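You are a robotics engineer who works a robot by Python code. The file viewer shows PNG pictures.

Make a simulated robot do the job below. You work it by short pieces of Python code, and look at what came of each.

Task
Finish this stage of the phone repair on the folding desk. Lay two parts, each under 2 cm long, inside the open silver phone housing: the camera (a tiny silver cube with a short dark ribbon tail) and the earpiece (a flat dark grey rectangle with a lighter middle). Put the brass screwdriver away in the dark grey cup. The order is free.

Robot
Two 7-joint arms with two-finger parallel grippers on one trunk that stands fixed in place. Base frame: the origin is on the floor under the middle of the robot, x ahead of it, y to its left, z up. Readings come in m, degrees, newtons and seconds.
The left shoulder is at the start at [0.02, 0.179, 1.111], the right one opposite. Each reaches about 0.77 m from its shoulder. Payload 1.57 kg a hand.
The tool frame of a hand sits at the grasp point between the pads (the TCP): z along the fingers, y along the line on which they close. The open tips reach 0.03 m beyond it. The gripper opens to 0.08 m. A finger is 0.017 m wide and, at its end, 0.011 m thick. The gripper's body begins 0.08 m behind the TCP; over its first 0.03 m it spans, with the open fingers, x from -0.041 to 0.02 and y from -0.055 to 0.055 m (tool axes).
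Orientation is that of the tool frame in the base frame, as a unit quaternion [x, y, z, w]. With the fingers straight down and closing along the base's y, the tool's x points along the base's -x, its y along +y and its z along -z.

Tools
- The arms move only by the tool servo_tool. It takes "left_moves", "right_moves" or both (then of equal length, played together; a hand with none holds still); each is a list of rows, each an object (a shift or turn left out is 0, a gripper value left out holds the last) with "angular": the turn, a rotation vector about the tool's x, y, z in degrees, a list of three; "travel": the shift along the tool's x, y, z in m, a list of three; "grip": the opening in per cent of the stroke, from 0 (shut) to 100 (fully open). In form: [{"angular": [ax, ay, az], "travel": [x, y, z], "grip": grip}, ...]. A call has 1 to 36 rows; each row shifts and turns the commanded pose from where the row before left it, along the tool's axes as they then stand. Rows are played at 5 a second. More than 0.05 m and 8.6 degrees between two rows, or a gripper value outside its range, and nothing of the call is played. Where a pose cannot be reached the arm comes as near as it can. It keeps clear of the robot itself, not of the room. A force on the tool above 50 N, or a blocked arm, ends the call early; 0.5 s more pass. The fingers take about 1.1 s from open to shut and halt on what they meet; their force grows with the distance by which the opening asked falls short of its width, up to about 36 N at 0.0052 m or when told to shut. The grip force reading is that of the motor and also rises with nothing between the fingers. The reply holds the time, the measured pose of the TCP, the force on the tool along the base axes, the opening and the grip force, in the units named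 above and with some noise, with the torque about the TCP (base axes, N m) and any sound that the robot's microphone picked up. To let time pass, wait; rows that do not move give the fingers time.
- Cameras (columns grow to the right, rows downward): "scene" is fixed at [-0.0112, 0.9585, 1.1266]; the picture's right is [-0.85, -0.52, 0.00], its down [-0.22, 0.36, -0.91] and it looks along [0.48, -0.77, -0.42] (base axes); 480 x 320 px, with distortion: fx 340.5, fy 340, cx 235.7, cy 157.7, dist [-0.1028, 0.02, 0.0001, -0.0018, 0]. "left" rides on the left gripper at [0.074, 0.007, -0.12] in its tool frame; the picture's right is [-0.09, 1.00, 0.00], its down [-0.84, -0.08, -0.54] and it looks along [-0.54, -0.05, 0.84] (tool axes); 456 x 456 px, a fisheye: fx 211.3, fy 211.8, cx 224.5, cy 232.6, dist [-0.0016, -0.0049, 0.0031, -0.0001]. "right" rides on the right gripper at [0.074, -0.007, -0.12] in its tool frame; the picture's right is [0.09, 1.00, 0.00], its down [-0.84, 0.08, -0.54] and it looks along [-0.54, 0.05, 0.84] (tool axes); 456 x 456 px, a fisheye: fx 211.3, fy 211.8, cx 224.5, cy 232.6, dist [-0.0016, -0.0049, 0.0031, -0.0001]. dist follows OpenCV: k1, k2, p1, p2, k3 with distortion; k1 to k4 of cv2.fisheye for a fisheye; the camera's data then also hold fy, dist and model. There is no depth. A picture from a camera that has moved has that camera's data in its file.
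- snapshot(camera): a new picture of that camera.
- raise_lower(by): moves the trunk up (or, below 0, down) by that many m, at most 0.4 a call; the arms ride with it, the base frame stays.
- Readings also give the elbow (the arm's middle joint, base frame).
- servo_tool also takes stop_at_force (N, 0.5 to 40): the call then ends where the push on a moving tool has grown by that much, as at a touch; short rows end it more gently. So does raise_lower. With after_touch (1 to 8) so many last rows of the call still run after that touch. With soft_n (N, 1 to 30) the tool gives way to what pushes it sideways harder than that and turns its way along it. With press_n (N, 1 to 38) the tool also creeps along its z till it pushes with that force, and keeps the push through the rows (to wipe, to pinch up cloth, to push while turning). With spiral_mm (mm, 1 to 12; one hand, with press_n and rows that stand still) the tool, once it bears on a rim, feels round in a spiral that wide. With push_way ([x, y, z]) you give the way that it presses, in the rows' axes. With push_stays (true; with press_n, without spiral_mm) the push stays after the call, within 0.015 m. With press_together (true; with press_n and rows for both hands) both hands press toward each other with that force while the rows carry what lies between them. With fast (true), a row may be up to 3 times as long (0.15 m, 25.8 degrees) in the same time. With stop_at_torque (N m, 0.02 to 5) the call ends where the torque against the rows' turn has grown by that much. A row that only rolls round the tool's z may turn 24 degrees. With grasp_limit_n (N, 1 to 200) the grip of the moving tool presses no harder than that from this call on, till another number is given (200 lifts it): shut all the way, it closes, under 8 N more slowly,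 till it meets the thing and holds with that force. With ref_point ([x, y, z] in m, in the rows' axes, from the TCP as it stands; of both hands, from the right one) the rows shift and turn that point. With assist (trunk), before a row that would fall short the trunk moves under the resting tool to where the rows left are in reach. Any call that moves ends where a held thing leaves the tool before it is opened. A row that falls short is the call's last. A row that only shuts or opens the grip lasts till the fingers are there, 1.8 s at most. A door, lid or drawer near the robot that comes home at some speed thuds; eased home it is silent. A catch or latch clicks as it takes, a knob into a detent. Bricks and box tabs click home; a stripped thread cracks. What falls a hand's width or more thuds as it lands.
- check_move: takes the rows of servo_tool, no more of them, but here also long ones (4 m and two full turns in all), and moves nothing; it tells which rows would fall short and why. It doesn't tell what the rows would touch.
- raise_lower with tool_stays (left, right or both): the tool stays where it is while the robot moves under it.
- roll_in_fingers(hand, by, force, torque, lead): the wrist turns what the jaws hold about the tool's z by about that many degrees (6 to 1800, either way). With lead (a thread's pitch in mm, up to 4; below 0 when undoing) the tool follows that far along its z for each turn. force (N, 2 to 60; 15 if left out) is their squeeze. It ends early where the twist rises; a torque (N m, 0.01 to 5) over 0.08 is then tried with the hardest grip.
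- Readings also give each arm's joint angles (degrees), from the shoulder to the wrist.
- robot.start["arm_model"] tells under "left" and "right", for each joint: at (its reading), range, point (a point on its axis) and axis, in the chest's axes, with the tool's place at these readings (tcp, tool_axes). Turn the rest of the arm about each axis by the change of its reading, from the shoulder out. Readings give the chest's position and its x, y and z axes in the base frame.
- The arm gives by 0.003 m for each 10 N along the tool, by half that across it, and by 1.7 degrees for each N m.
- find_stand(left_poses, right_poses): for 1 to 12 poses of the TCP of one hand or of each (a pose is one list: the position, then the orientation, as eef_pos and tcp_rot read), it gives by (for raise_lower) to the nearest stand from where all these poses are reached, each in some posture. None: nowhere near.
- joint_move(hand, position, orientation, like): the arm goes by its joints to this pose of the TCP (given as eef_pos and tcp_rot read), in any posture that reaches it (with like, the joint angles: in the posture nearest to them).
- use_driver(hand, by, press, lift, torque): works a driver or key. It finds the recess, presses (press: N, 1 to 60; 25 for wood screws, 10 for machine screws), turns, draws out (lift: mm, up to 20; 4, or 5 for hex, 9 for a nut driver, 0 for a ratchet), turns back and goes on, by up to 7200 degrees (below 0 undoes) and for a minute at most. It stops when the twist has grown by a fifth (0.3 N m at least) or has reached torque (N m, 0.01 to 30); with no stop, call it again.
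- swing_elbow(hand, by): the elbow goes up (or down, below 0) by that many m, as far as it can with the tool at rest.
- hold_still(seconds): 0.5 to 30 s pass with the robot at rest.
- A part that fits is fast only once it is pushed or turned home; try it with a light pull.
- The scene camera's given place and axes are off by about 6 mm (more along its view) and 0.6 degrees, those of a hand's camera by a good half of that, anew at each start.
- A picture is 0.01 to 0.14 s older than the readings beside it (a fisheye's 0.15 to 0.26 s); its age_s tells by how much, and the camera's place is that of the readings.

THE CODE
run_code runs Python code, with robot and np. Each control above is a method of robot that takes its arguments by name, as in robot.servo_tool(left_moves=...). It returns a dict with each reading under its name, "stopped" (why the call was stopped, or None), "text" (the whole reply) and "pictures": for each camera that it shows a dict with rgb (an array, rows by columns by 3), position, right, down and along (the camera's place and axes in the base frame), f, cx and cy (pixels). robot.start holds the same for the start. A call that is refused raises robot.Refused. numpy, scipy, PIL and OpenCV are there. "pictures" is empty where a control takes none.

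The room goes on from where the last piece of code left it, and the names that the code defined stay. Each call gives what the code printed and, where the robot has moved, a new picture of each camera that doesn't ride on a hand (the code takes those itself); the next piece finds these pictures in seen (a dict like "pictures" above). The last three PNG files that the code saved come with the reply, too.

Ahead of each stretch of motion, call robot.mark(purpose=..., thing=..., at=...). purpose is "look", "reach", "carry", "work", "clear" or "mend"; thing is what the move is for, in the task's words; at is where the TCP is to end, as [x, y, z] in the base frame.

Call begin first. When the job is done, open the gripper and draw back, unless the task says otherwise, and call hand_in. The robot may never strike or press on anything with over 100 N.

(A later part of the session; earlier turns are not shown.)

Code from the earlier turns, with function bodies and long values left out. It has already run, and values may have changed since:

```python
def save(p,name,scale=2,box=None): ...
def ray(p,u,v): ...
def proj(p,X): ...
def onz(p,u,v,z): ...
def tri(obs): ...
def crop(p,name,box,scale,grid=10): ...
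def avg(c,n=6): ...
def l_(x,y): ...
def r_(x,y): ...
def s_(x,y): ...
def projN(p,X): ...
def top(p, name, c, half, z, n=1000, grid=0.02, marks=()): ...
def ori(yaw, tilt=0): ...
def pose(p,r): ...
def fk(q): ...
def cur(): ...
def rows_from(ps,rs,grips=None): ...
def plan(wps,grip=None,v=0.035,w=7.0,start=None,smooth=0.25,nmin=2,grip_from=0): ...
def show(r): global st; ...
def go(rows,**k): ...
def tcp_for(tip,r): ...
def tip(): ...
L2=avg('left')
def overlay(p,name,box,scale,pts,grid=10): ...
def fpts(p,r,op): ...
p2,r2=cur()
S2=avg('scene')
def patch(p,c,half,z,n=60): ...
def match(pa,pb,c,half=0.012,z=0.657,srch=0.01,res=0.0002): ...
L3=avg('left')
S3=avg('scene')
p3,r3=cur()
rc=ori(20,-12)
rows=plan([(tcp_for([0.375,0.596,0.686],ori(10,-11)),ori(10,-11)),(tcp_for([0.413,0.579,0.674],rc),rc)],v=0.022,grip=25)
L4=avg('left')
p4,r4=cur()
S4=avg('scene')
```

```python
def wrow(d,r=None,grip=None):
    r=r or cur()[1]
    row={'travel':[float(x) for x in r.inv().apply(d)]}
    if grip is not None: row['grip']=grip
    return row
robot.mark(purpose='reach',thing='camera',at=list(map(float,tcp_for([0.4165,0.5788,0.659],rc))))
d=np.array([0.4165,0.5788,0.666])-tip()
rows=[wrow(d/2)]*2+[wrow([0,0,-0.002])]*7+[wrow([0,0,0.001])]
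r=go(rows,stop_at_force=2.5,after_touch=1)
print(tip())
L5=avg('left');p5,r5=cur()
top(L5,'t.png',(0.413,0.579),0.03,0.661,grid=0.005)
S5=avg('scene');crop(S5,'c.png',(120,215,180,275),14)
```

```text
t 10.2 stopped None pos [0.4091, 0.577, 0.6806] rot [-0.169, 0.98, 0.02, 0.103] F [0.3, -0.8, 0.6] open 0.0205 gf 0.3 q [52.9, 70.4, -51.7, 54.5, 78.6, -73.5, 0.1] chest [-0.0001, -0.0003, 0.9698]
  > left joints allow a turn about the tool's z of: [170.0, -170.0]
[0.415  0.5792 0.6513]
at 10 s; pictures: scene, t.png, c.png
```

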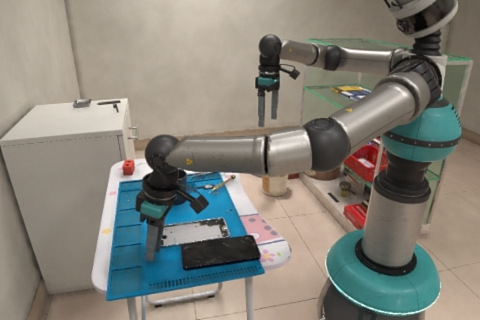

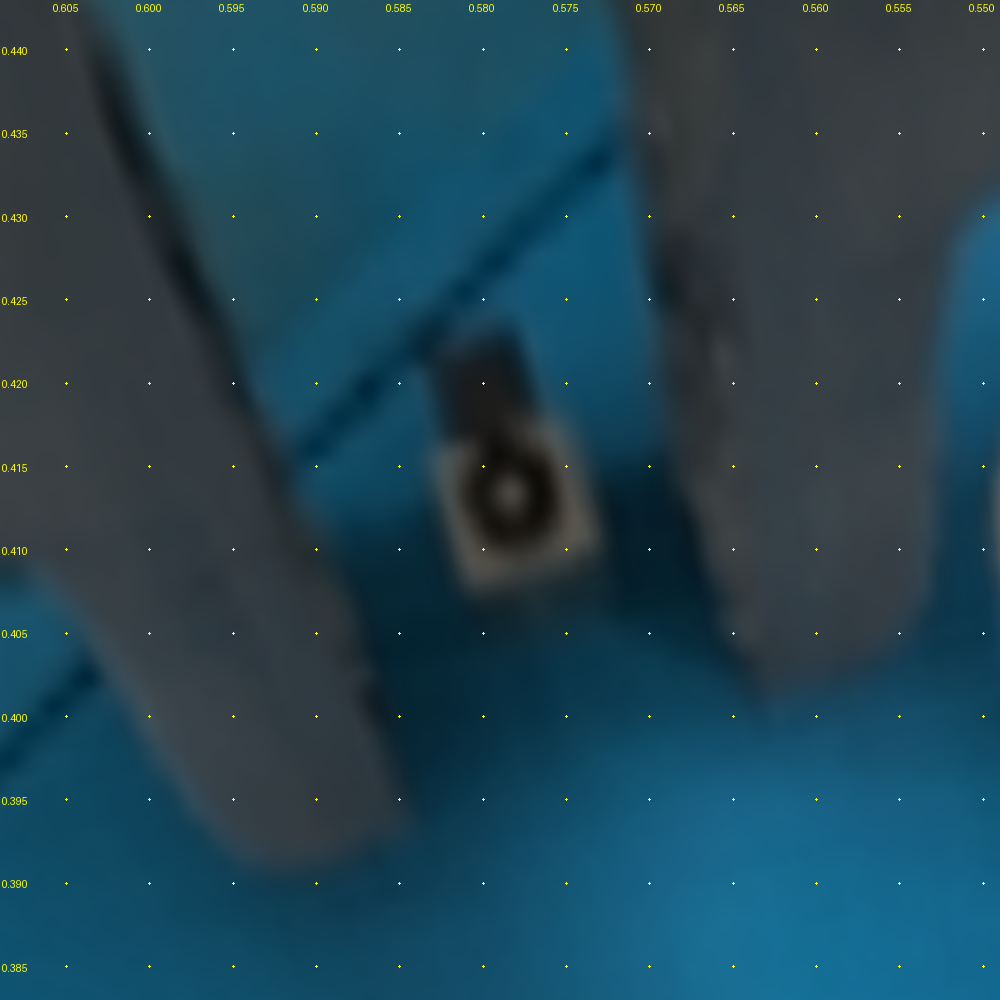

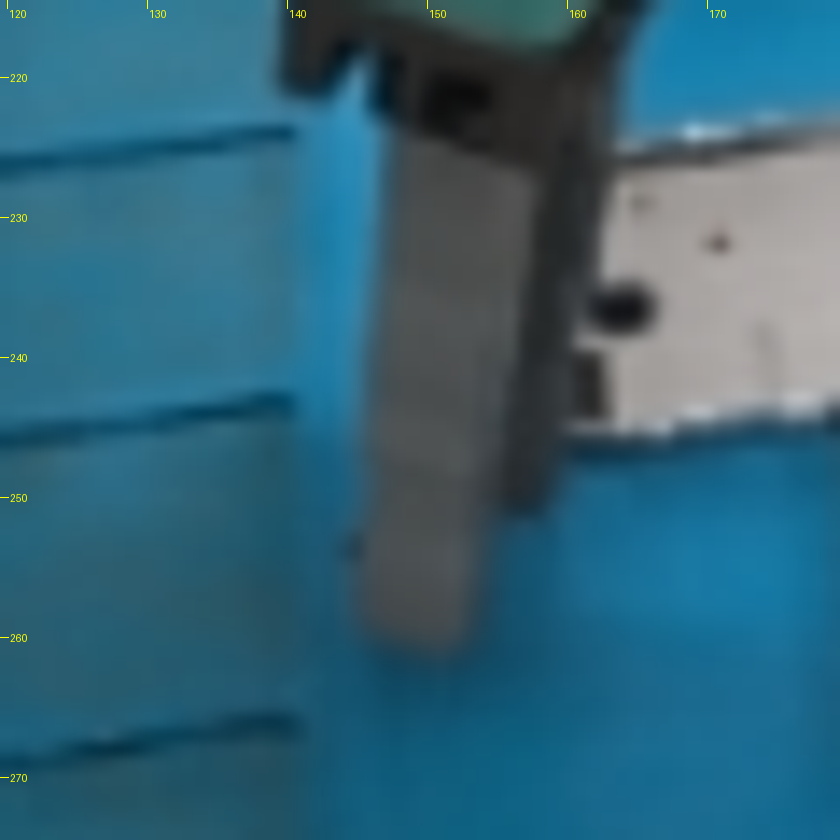

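```python
robot.mark(purpose='reach',thing='camera',at=list(map(float,tcp_for([0.419,0.580,0.650],rc))))
rows=[wrow([0.004,0.0011,0])]+[wrow([0,0,-0.0012])]*7+[wrow([0,0,0.001])]
r=go(rows,stop_at_force=2.5,after_touch=1)
print(tip())
L5=avg('left');p5,r5=cur()
top(L5,'t.png',(0.413,0.579),0.03,0.661,grid=0.005)
S5=avg('scene');crop(S5,'c.png',(120,215,180,275),14)
```

```text
t 12.2 stopped None pos [0.4148, 0.5791, 0.6804] rot [-0.169, 0.98, 0.02, 0.103] F [-0.5, -0.4, -0.8] open 0.0205 gf 0.0 q [54.1, 69.0, -51.6, 52.3, 77.7, -73.9, -0.8] chest [-0.0001, -0.0003, 0.9698]
  > left joints allow a turn about the tool's z of: [170.0, -170.0]
  > a touch in row 5; it went on from row 9
[0.4207 0.5813 0.6511]
at 12 s; pictures: scene, t.png, c.png
```

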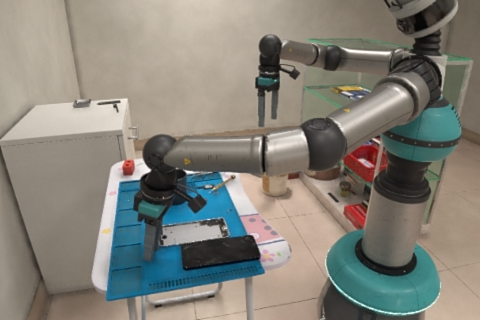

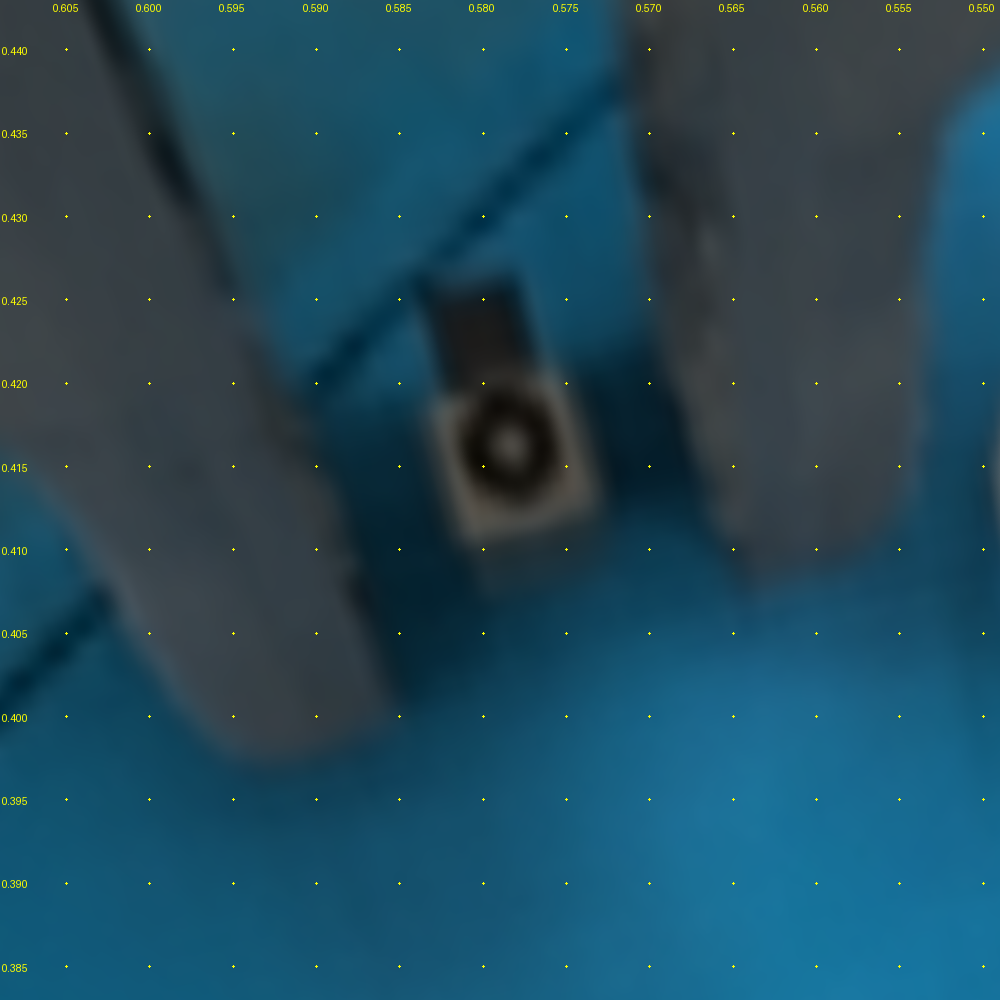

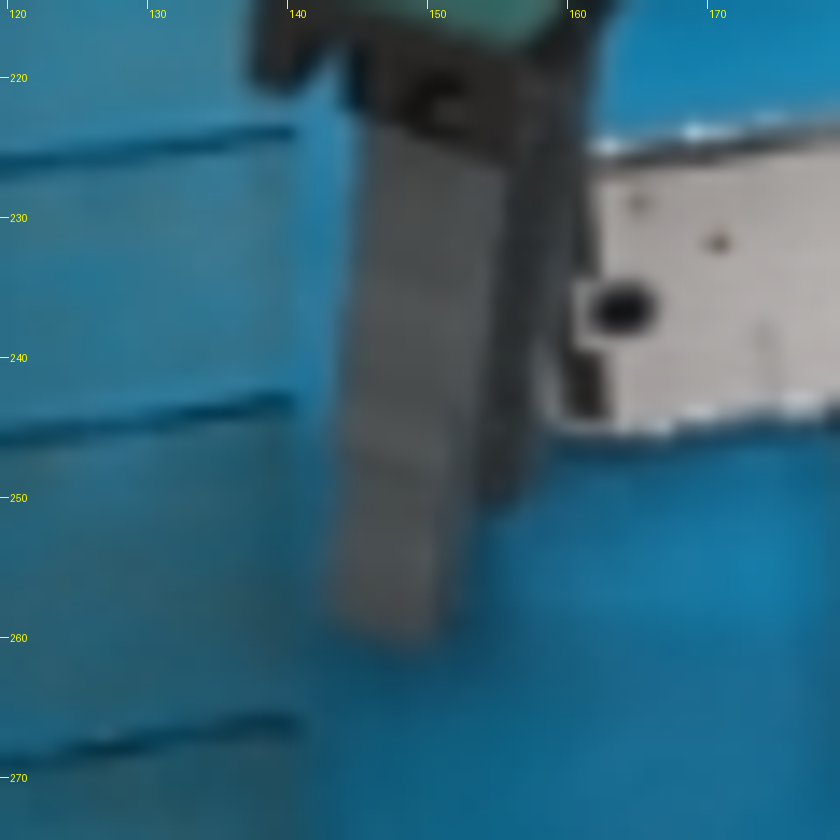

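```python
robot.mark(purpose='reach',thing='camera',at=list(map(float,cur()[0])))
r=go([{'grip':0}],grasp_limit_n=8)
L6=avg('left');p6,r6=cur()
crop(L6,'t.png',(180,165,270,255),10)
top(L6,'t2.png',(0.39,0.49),0.10,0.658,grid=0.02)
```

```text
t 13.4 stopped None pos [0.4148, 0.5787, 0.6808] rot [-0.173, 0.979, 0.02, 0.103] F [-0.7, -0.4, 0.0] open 0.0071 gf 25.6 q [54.0, 69.0, -51.6, 52.5, 77.7, -73.9, -0.4] chest [-0.0001, -0.0003, 0.9698]
  > left joints allow a turn about the tool's z of: [170.0, -170.0]
at 13 s; pictures: scene, t.png, t2.png
```

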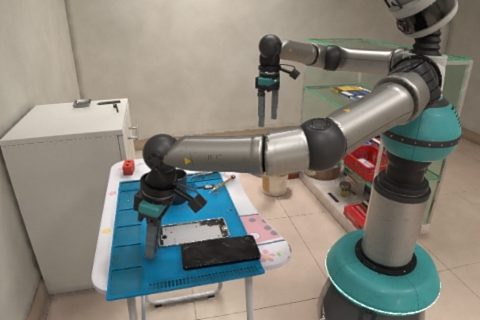

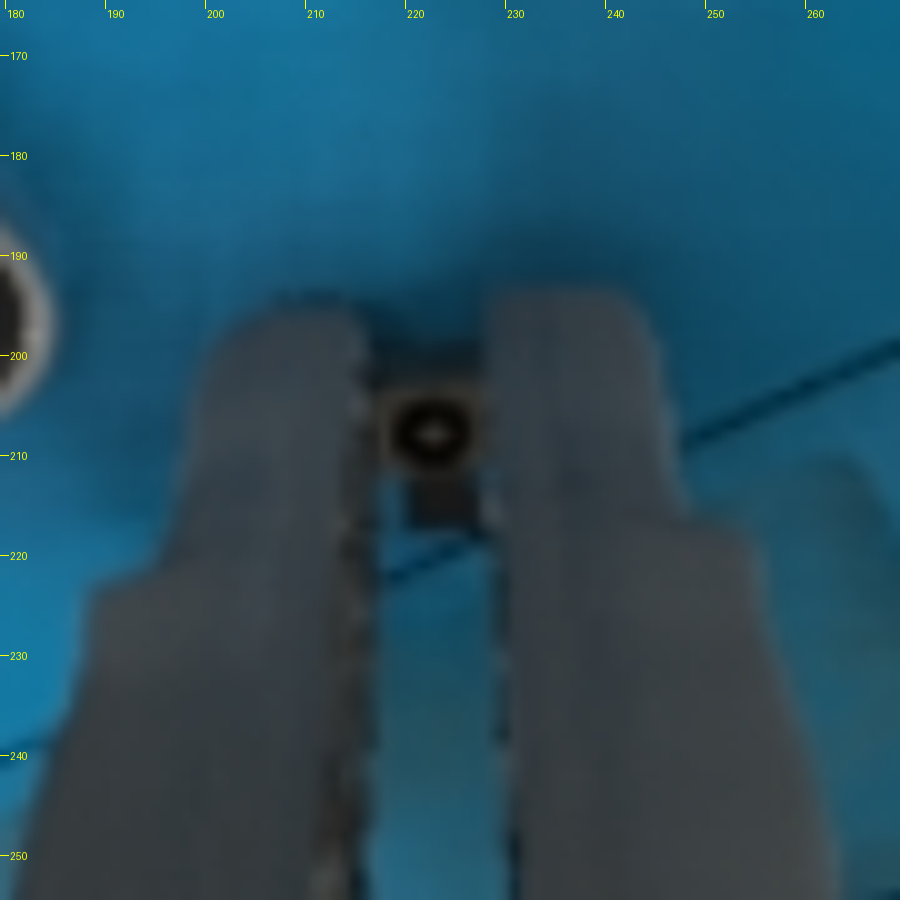

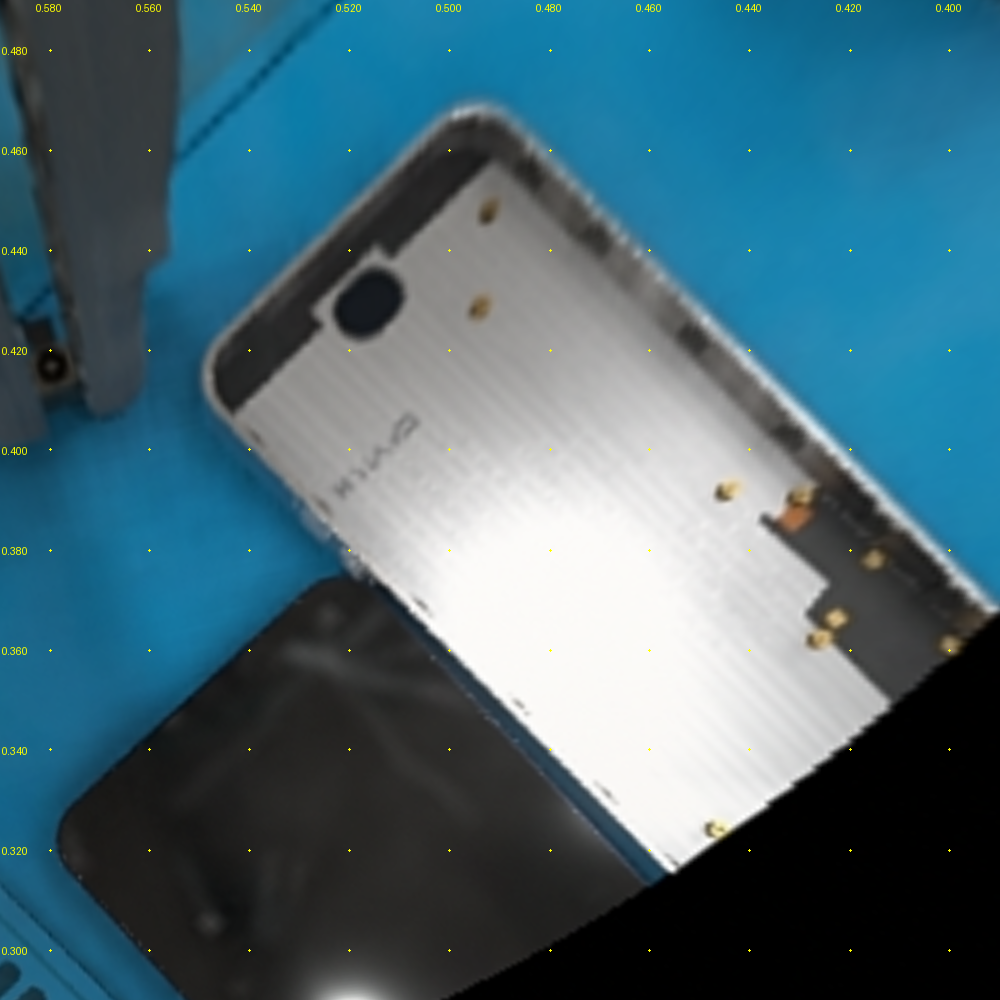

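```python
t0=tip()
tgt=np.array([0.406,0.494,0.661])
robot.mark(purpose='carry',thing='camera',at=list(map(float,tcp_for([0.406,0.494,0.6525],rc))))
rc=cur()[1]
rows=plan([(tcp_for(t0+[-0.001,-0.002,0.03],rc),rc),(tcp_for(tgt+[0,0.006,0.02],rc),rc),(tcp_for(tgt,rc),rc)],v=0.018)
go(rows);print(tip())
L7=avg('left');p7,r7=cur()
crop(L7,'t.png',(125,110,325,310),5)
S7=avg('scene');crop(S7,'c.png',(140,190,240,270),10)
```

```text
t 15.6 stopped None pos [0.3977, 0.4918, 0.691] rot [-0.173, 0.979, 0.02, 0.103] F [0.3, -0.1, 0.3] open 0.007 gf 25.2 q [46.3, 78.6, -52.1, 83.6, 77.7, -72.9, 23.6] chest [-0.0001, -0.0003, 0.9698]
  > left joints allow a turn about the tool's z of: [190.0, -150.0]
[0.4035 0.494  0.6617]
at 16 s; pictures: scene, t.png, c.png
```

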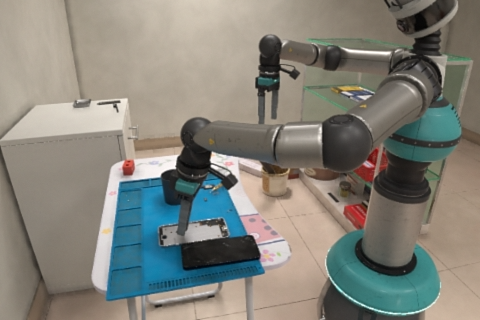

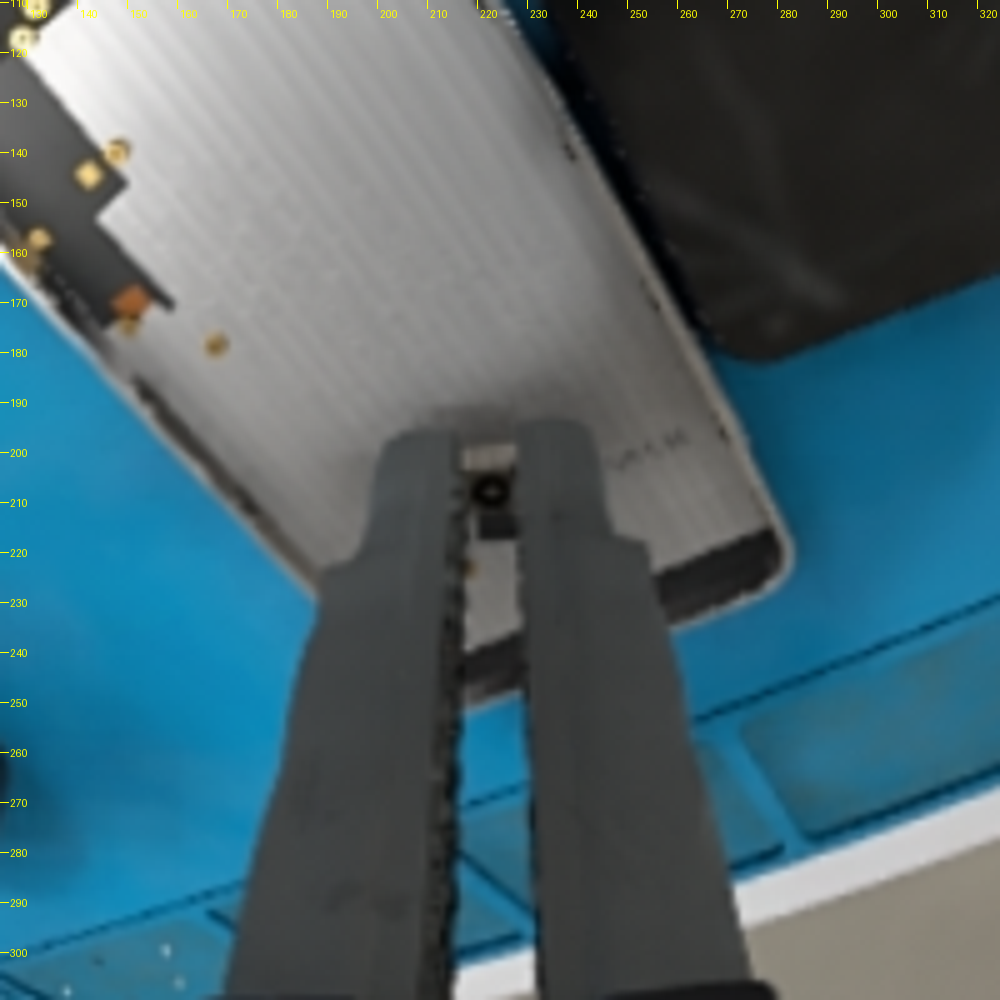

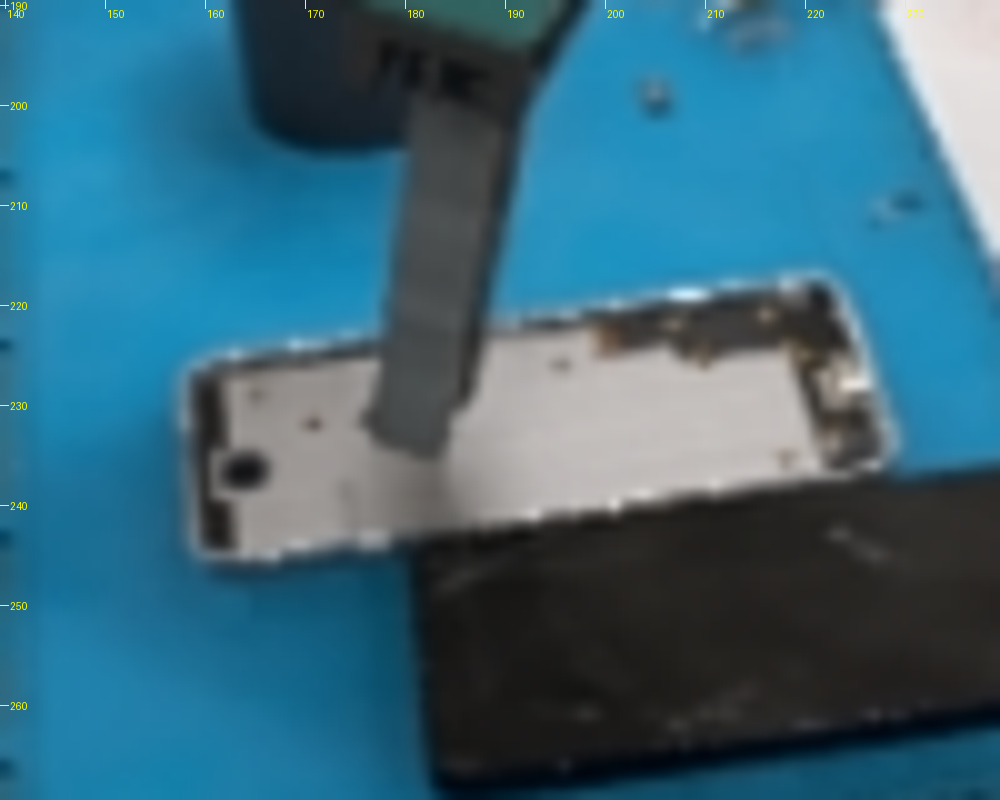

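```python
robot.mark(purpose='carry',thing='camera',at=list(map(float,tcp_for([0.4035,0.494,0.6525],rc))))
rows=[wrow([0,0,-0.003])]*2+[wrow([0,0,-0.0012])]*9+[wrow([0,0,0.0004])]
r=go(rows,stop_at_force=2.0,after_touch=1);print(tip())
L8=avg('left');p8,r8=cur()
crop(L8,'t.png',(180,165,270,255),10)
```

```text
t 17.6 stopped None pos [0.3981, 0.491, 0.6827] rot [-0.173, 0.979, 0.02, 0.103] F [0.5, 0.1, 1.4] open 0.007 gf 26.0 q [45.5, 78.1, -52.5, 83.0, 77.4, -71.7, 23.6] chest [-0.0001, -0.0003, 0.9698]
  > left joints allow a turn about the tool's z of: [190.0, -150.0]
  > a touch in row 7; it went on from row 12
[0.4039 0.4932 0.6534]
at 18 s; pictures: scene, t.png
```

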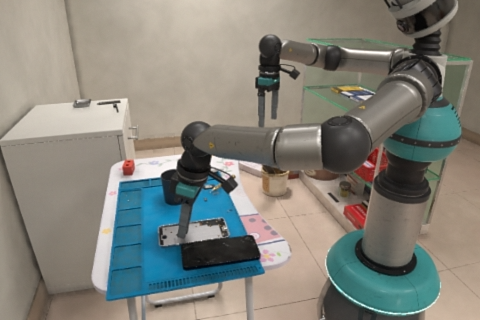

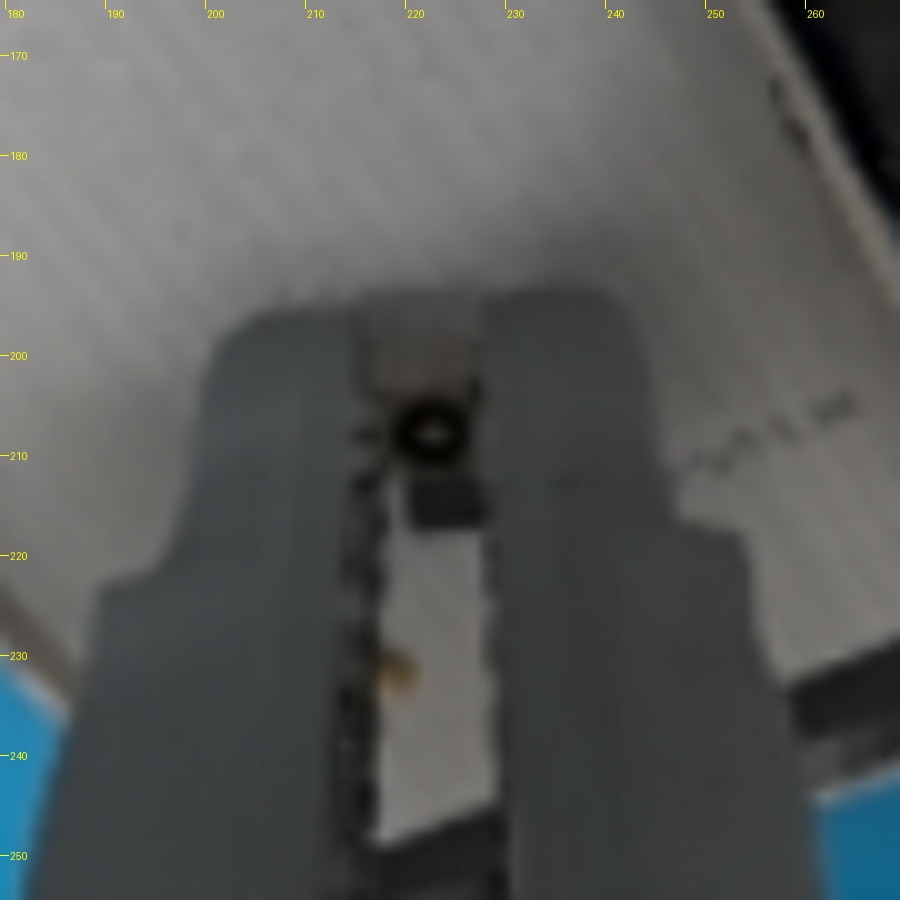

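```python
t0=tip();rc=cur()[1]
re=ori(-42,0)
rows=plan([(tcp_for(t0+[0,0,0.03],rc),rc),(tcp_for([0.438,0.36,0.70],ori(-36,-1)),ori(-36,-1)),(tcp_for([0.445,0.339,0.672],re),re)],v=0.028,w=7.5)
print(robot.check_move(left_moves=rows)['text'])
robot.mark(purpose='clear',thing='camera',at=list(map(float,cur()[0])))
go([{'grip':24}])
robot.mark(purpose='reach',thing='earpiece',at=[0.446,0.338,0.68])
go(rows);print(tip())
L9=avg('left');p9,r9=cur()
top(L9,'t.png',(0.445,0.338),0.03,0.656,grid=0.005)
save(L9,'l.png',2)
S9=avg('scene');crop(S9,'c.png',(140,160,250,270),9)
```

```text
every row is in reach
t 18.2 stopped None pos [0.3982, 0.4909, 0.6832] rot [-0.173, 0.979, 0.02, 0.103] F [-0.3, 0.0, -0.2] open 0.019 gf 0.0 q [45.5, 78.1, -52.4, 83.1, 77.4, -71.8, 23.6] chest [-0.0001, -0.0003, 0.9698]
  > left joints allow a turn about the tool's z of: [190.0, -150.0]
t 21.1 stopped None pos [0.4461, 0.3394, 0.702] rot [0.36, 0.933, 0.003, 0.001] F [-0.2, 0.8, -0.8] open 0.019 gf 0.1 q [59.5, 56.2, -55.6, 82.9, 72.2, -95.9, -21.6] chest [-0.0001, -0.0002, 0.9698]
  > left joints allow a turn about the tool's z of: [150.0, -200.0]
[0.4462 0.3395 0.672 ]
at 21 s; pictures: scene, t.png, l.png, c.png
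```

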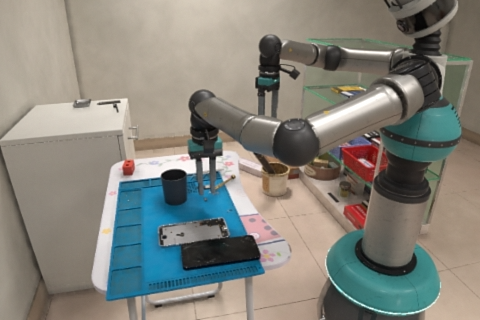

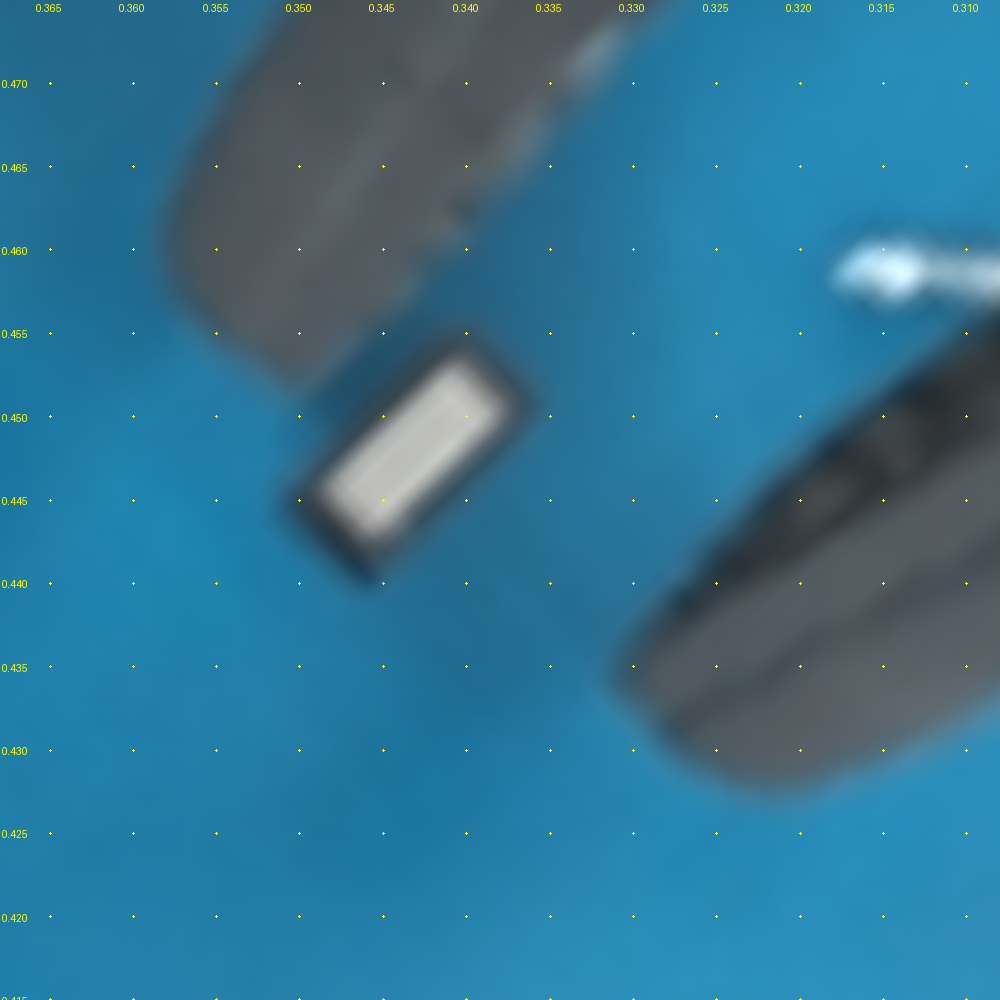

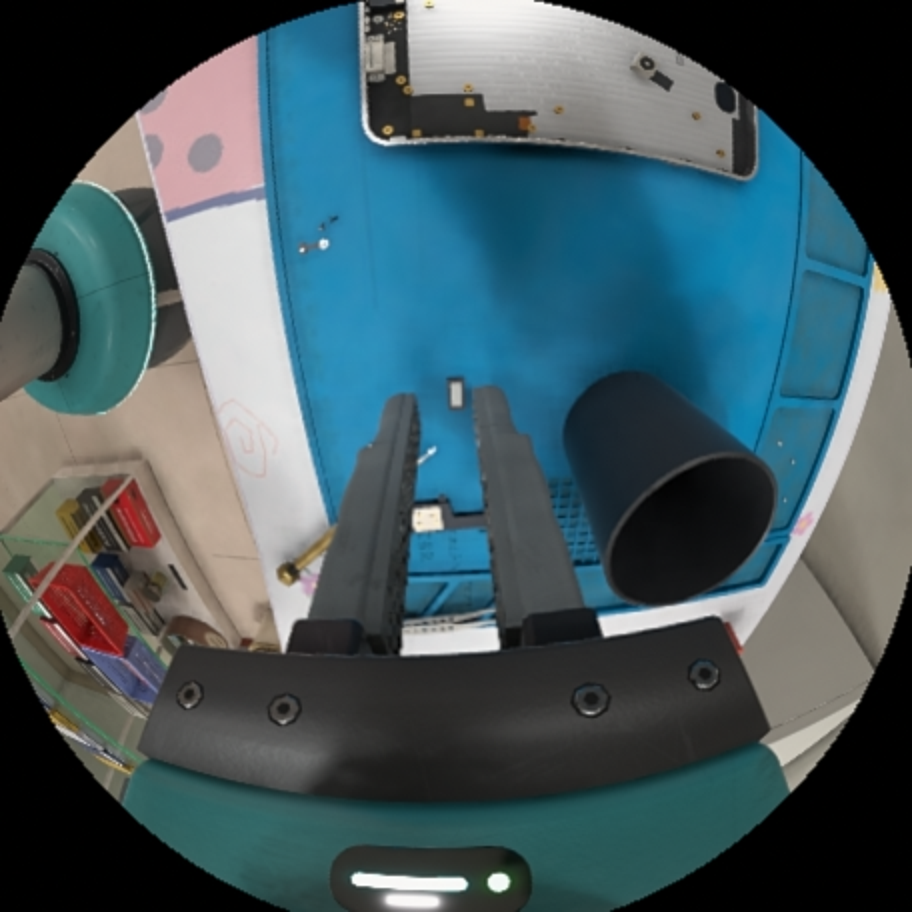

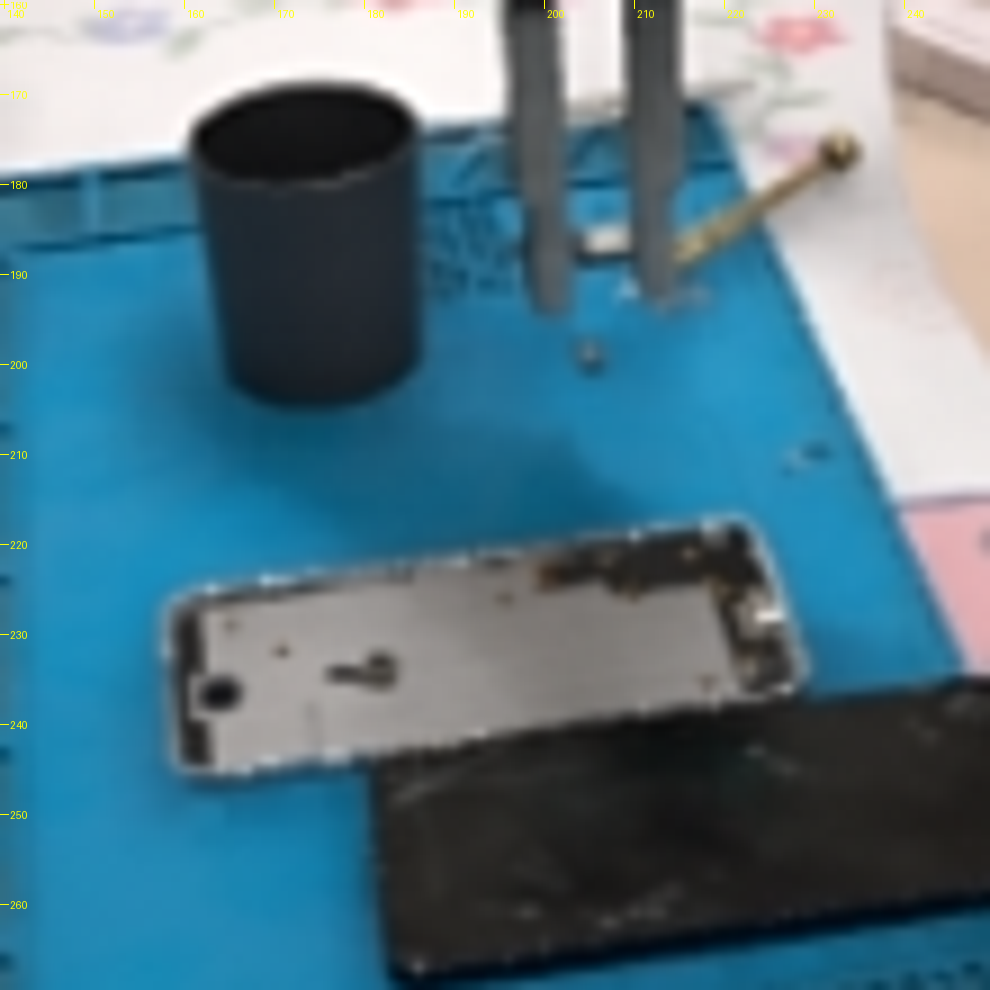

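```python
# hand camera fixed in the tool frame, shifted along its view so that the fingertips match
obs=[(L2,p2,r2),(L3,p3,r3),(L4,p4,r4),(L5,p5,r5),(L6,p6,r6),(L7,p7,r7),(L8,p8,r8),(L9,p9,r9)]
CT=dict(L9)
CT['position']=np.mean([r.inv().apply(l['position']-p) for l,p,r in obs],0)
for k in ['right','down','along']: CT[k]=np.mean([r.inv().apply(l[k]) for l,p,r in obs],0)
print(CT['position'])
o,d=ray(CT,221.6,194.3)
CT['position']=np.array([0.008,0,0.03])-d*(0.145/d[2]);print(CT['position'])
def fix(l,p,r):
    q=dict(l);q['position']=p+r.apply(CT['position'])
    for k in ['right','down','along']: q[k]=r.apply(CT[k])
    return q
F9=fix(L9,p9,r9)
uv=proj(L9,[0.448,0.343,0.656]);E=onz(F9,*uv,0.651);print(uv,E)
re=ori(-46.5,0)
robot.mark(purpose='reach',thing='earpiece',at=[float(E[0]),float(E[1]),0.679])
assert np.linalg.norm(E[:2]-[0.449,0.341])<0.005
rows=plan([(tcp_for([E[0],E[1],0.660],re),re)],v=0.006,nmin=3)
rows+=[wrow([0,0,-0.004],re)]*2+[wrow([0,0,-0.0012],re)]*7+[wrow([0,0,0.0005],re)]
r=go(rows,stop_at_force=2.2,after_touch=1);print(tip())
L10=avg('left');p10,r10=cur()
crop(L10,'t.png',(180,165,270,255),10)
S10=avg('scene');crop(S10,'c.png',(180,170,240,220),14)
```

```text
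[ 0.0733  0.008  -0.1228]
[ 0.0676  0.0078 -0.115 ]
[227.6133 196.9166] [0.4514 0.34   0.651 ]
t 24.1 stopped None pos [0.4504, 0.3395, 0.6789] rot [0.394, 0.919, -0.003, 0.0] F [-0.7, 0.6, -0.5] open 0.019 gf 0.2 q [57.9, 54.6, -56.3, 79.4, 71.5, -93.0, -27.5] chest [-0.0001, -0.0003, 0.9698]
  > left joints allow a turn about the tool's z of: [140.0, -210.0]
  > a touch in row 11; it went on from row 14
[0.4503 0.3393 0.6489]
at 24 s; pictures: scene, t.png, c.png
```

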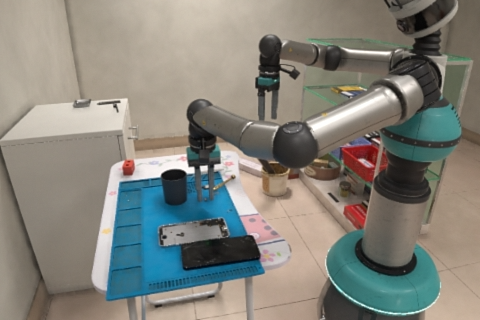

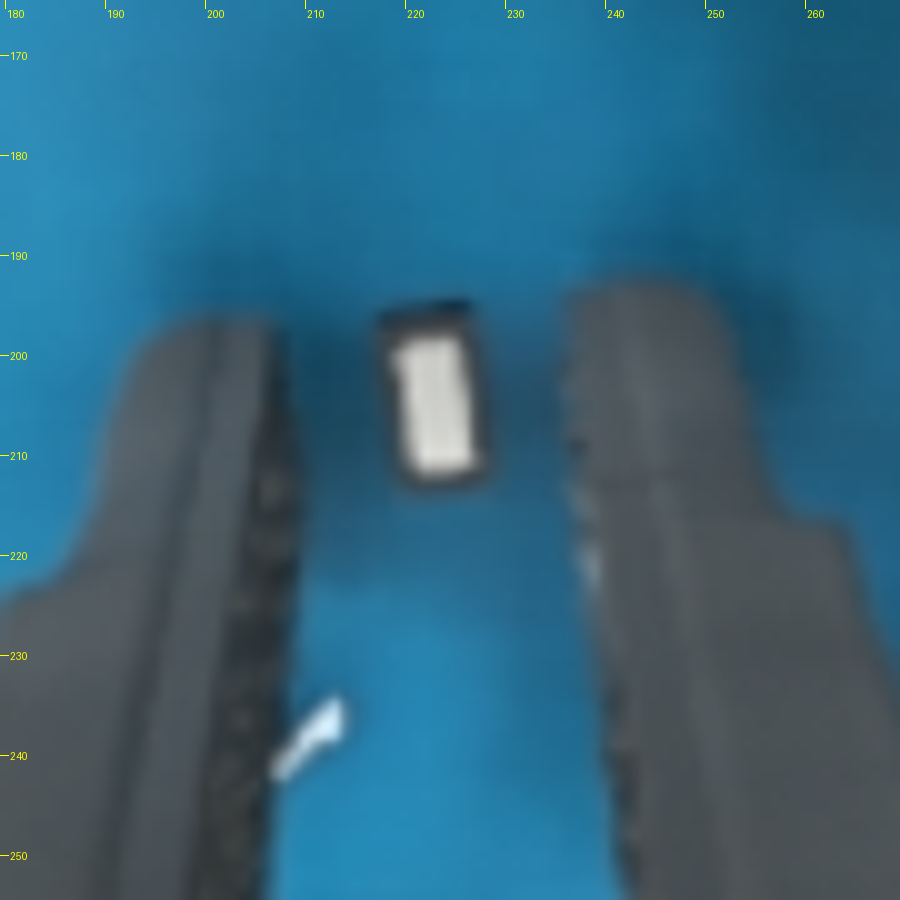

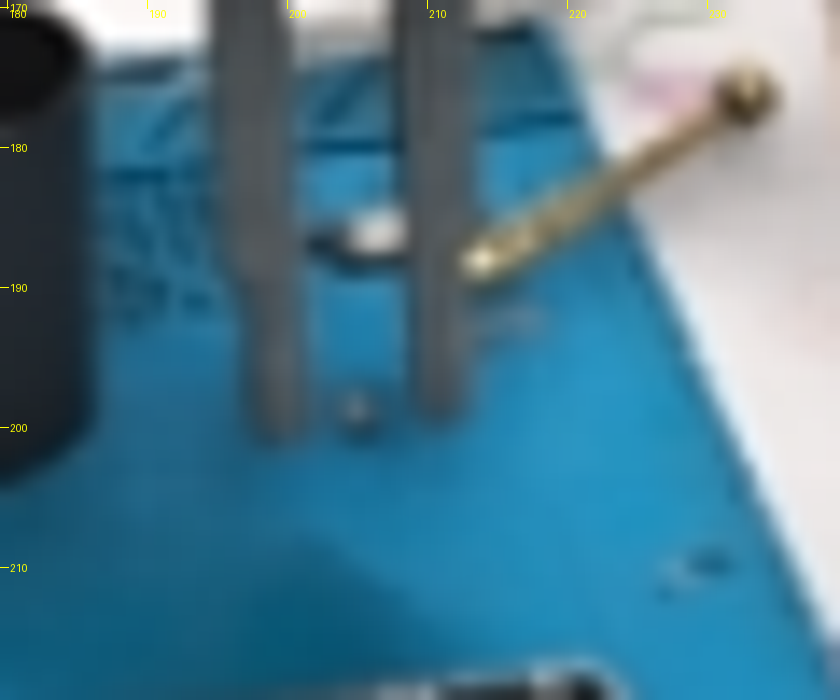

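```python
robot.mark(purpose='reach',thing='earpiece',at=list(map(float,cur()[0])))
r=go([{'grip':0}],grasp_limit_n=7)
L11=avg('left');p11,r11=cur()
crop(L11,'t.png',(180,165,270,255),10)
top(F9,'t2.png',(0.40,0.46),0.09,0.651,grid=0.02)
top(fix(L8,p8,r8),'t3.png',(0.40,0.46),0.09,0.651,grid=0.02)
```

```text
t 25.3 stopped None pos [0.4504, 0.3394, 0.6789] rot [0.394, 0.919, -0.003, 0.0] F [-0.5, 0.0, -0.6] open 0.0065 gf 9.7 q [58.0, 54.6, -56.3, 79.4, 71.5, -93.0, -27.5] chest [-0.0001, -0.0003, 0.9698]
  > left joints allow a turn about the tool's z of: [140.0, -210.0]
at 25 s; pictures: scene, t.png, t2.png, t3.png
```

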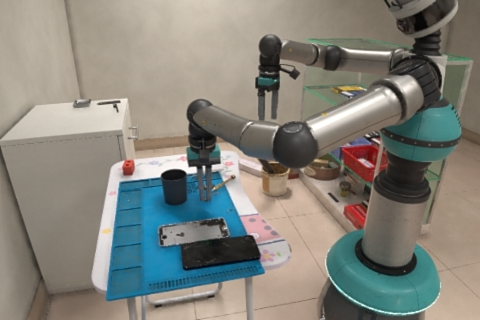

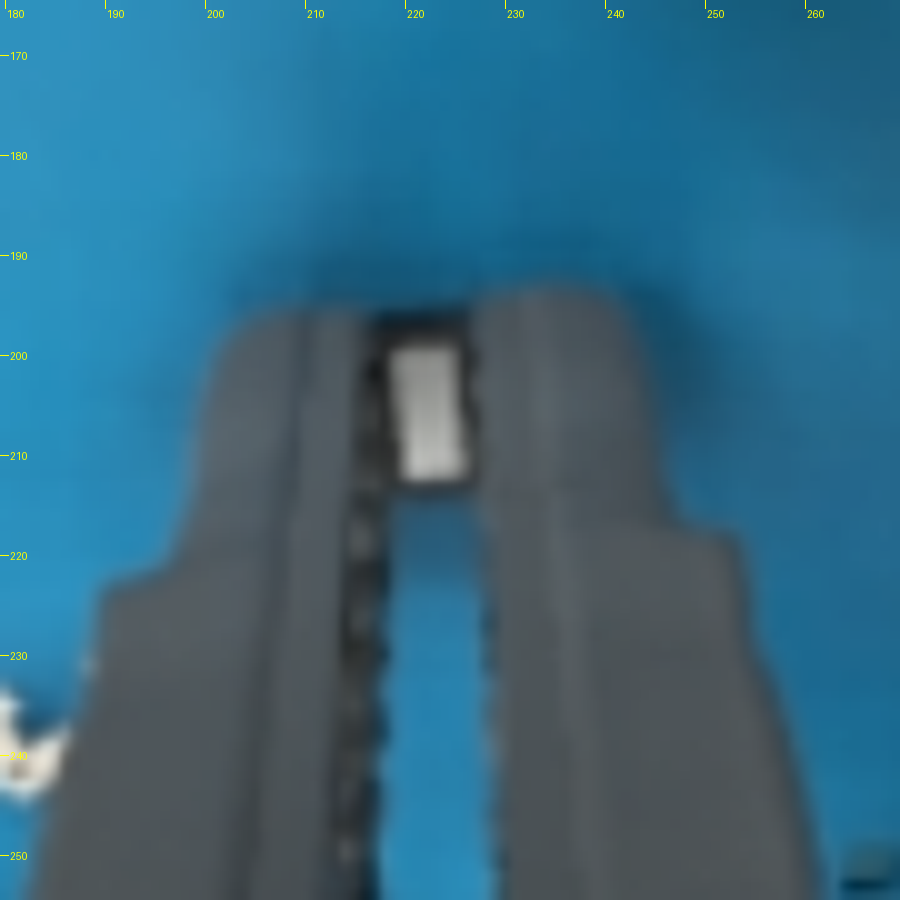

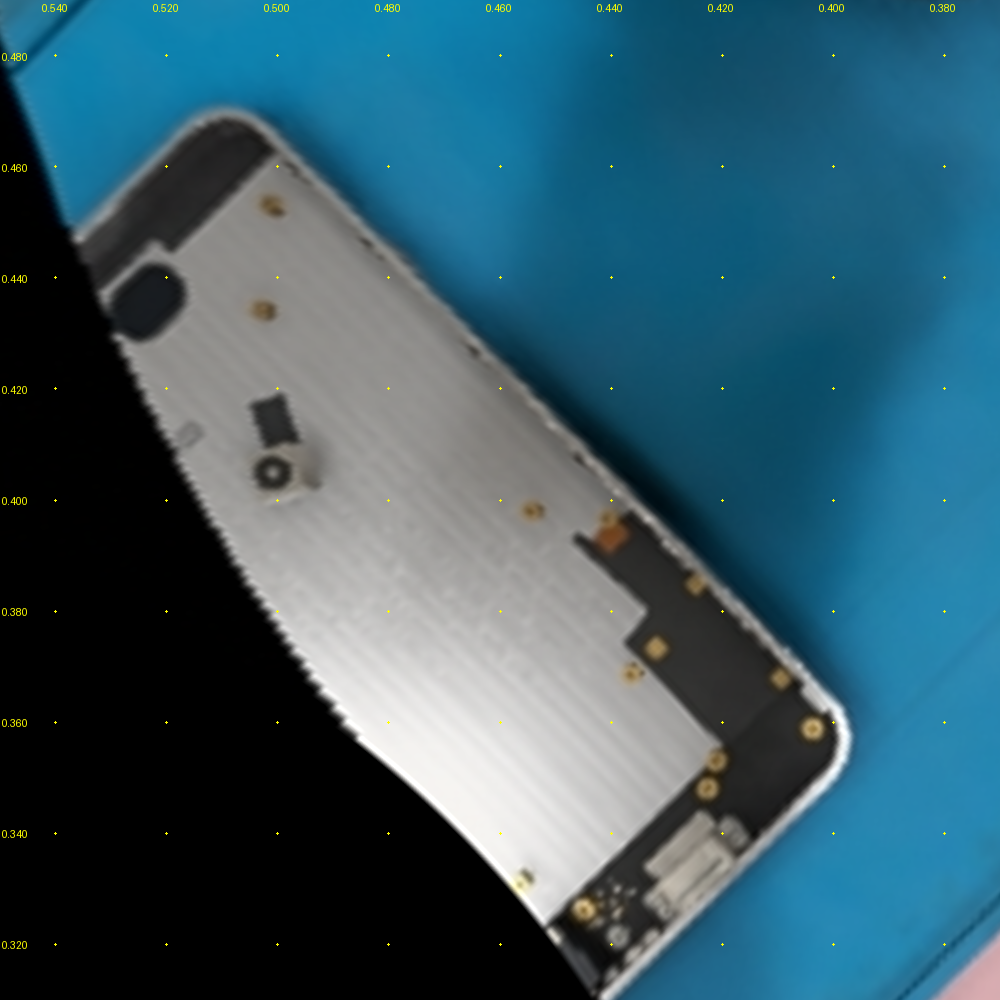

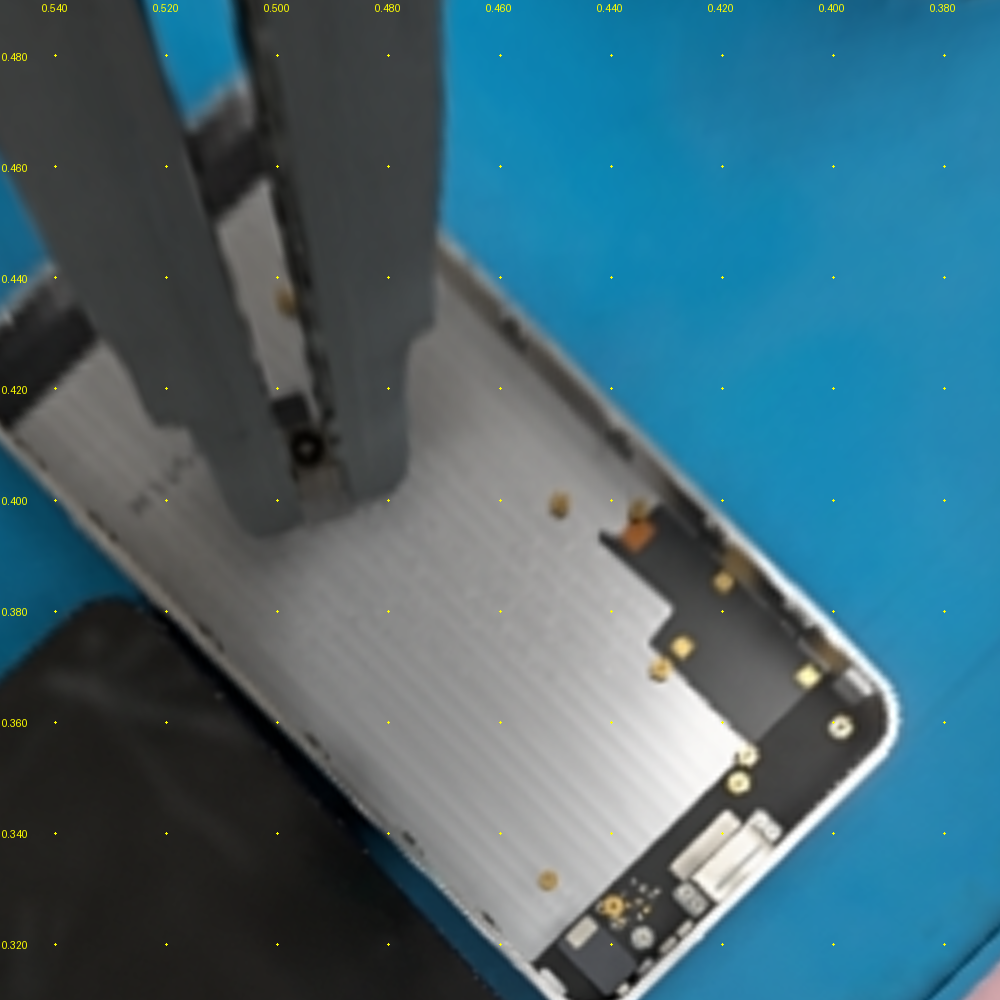

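```python
t0=tip();re=cur()[1]
tgt=np.array([0.373,0.467,0.660])
robot.mark(purpose='carry',thing='earpiece',at=[0.373,0.467,0.681])
rows=plan([(tcp_for(t0+[-0.002,0.003,0.032],re),re),(tcp_for(tgt+[0.004,-0.007,0.022],re),re),(tcp_for(tgt,re),re)],v=0.022)
go(rows);print(tip())
L12=avg('left');p12,r12=cur()
crop(L12,'t.png',(125,110,325,310),5)
S12=avg('scene');crop(S12,'c.png',(140,190,240,270),10)
```

```text
t 27.9 stopped None pos [0.3743, 0.4672, 0.6907] rot [0.394, 0.919, -0.003, 0.0] F [-0.2, 0.4, -0.5] open 0.0065 gf 10.0 q [49.0, 75.0, -51.8, 81.0, 81.0, -86.8, -43.7] chest [-0.0001, -0.0003, 0.9698]
  > left joints allow a turn about the tool's z of: [120.0, -210.0]
[0.3742 0.467  0.6607]
at 28 s; pictures: scene, t.png, c.png
```

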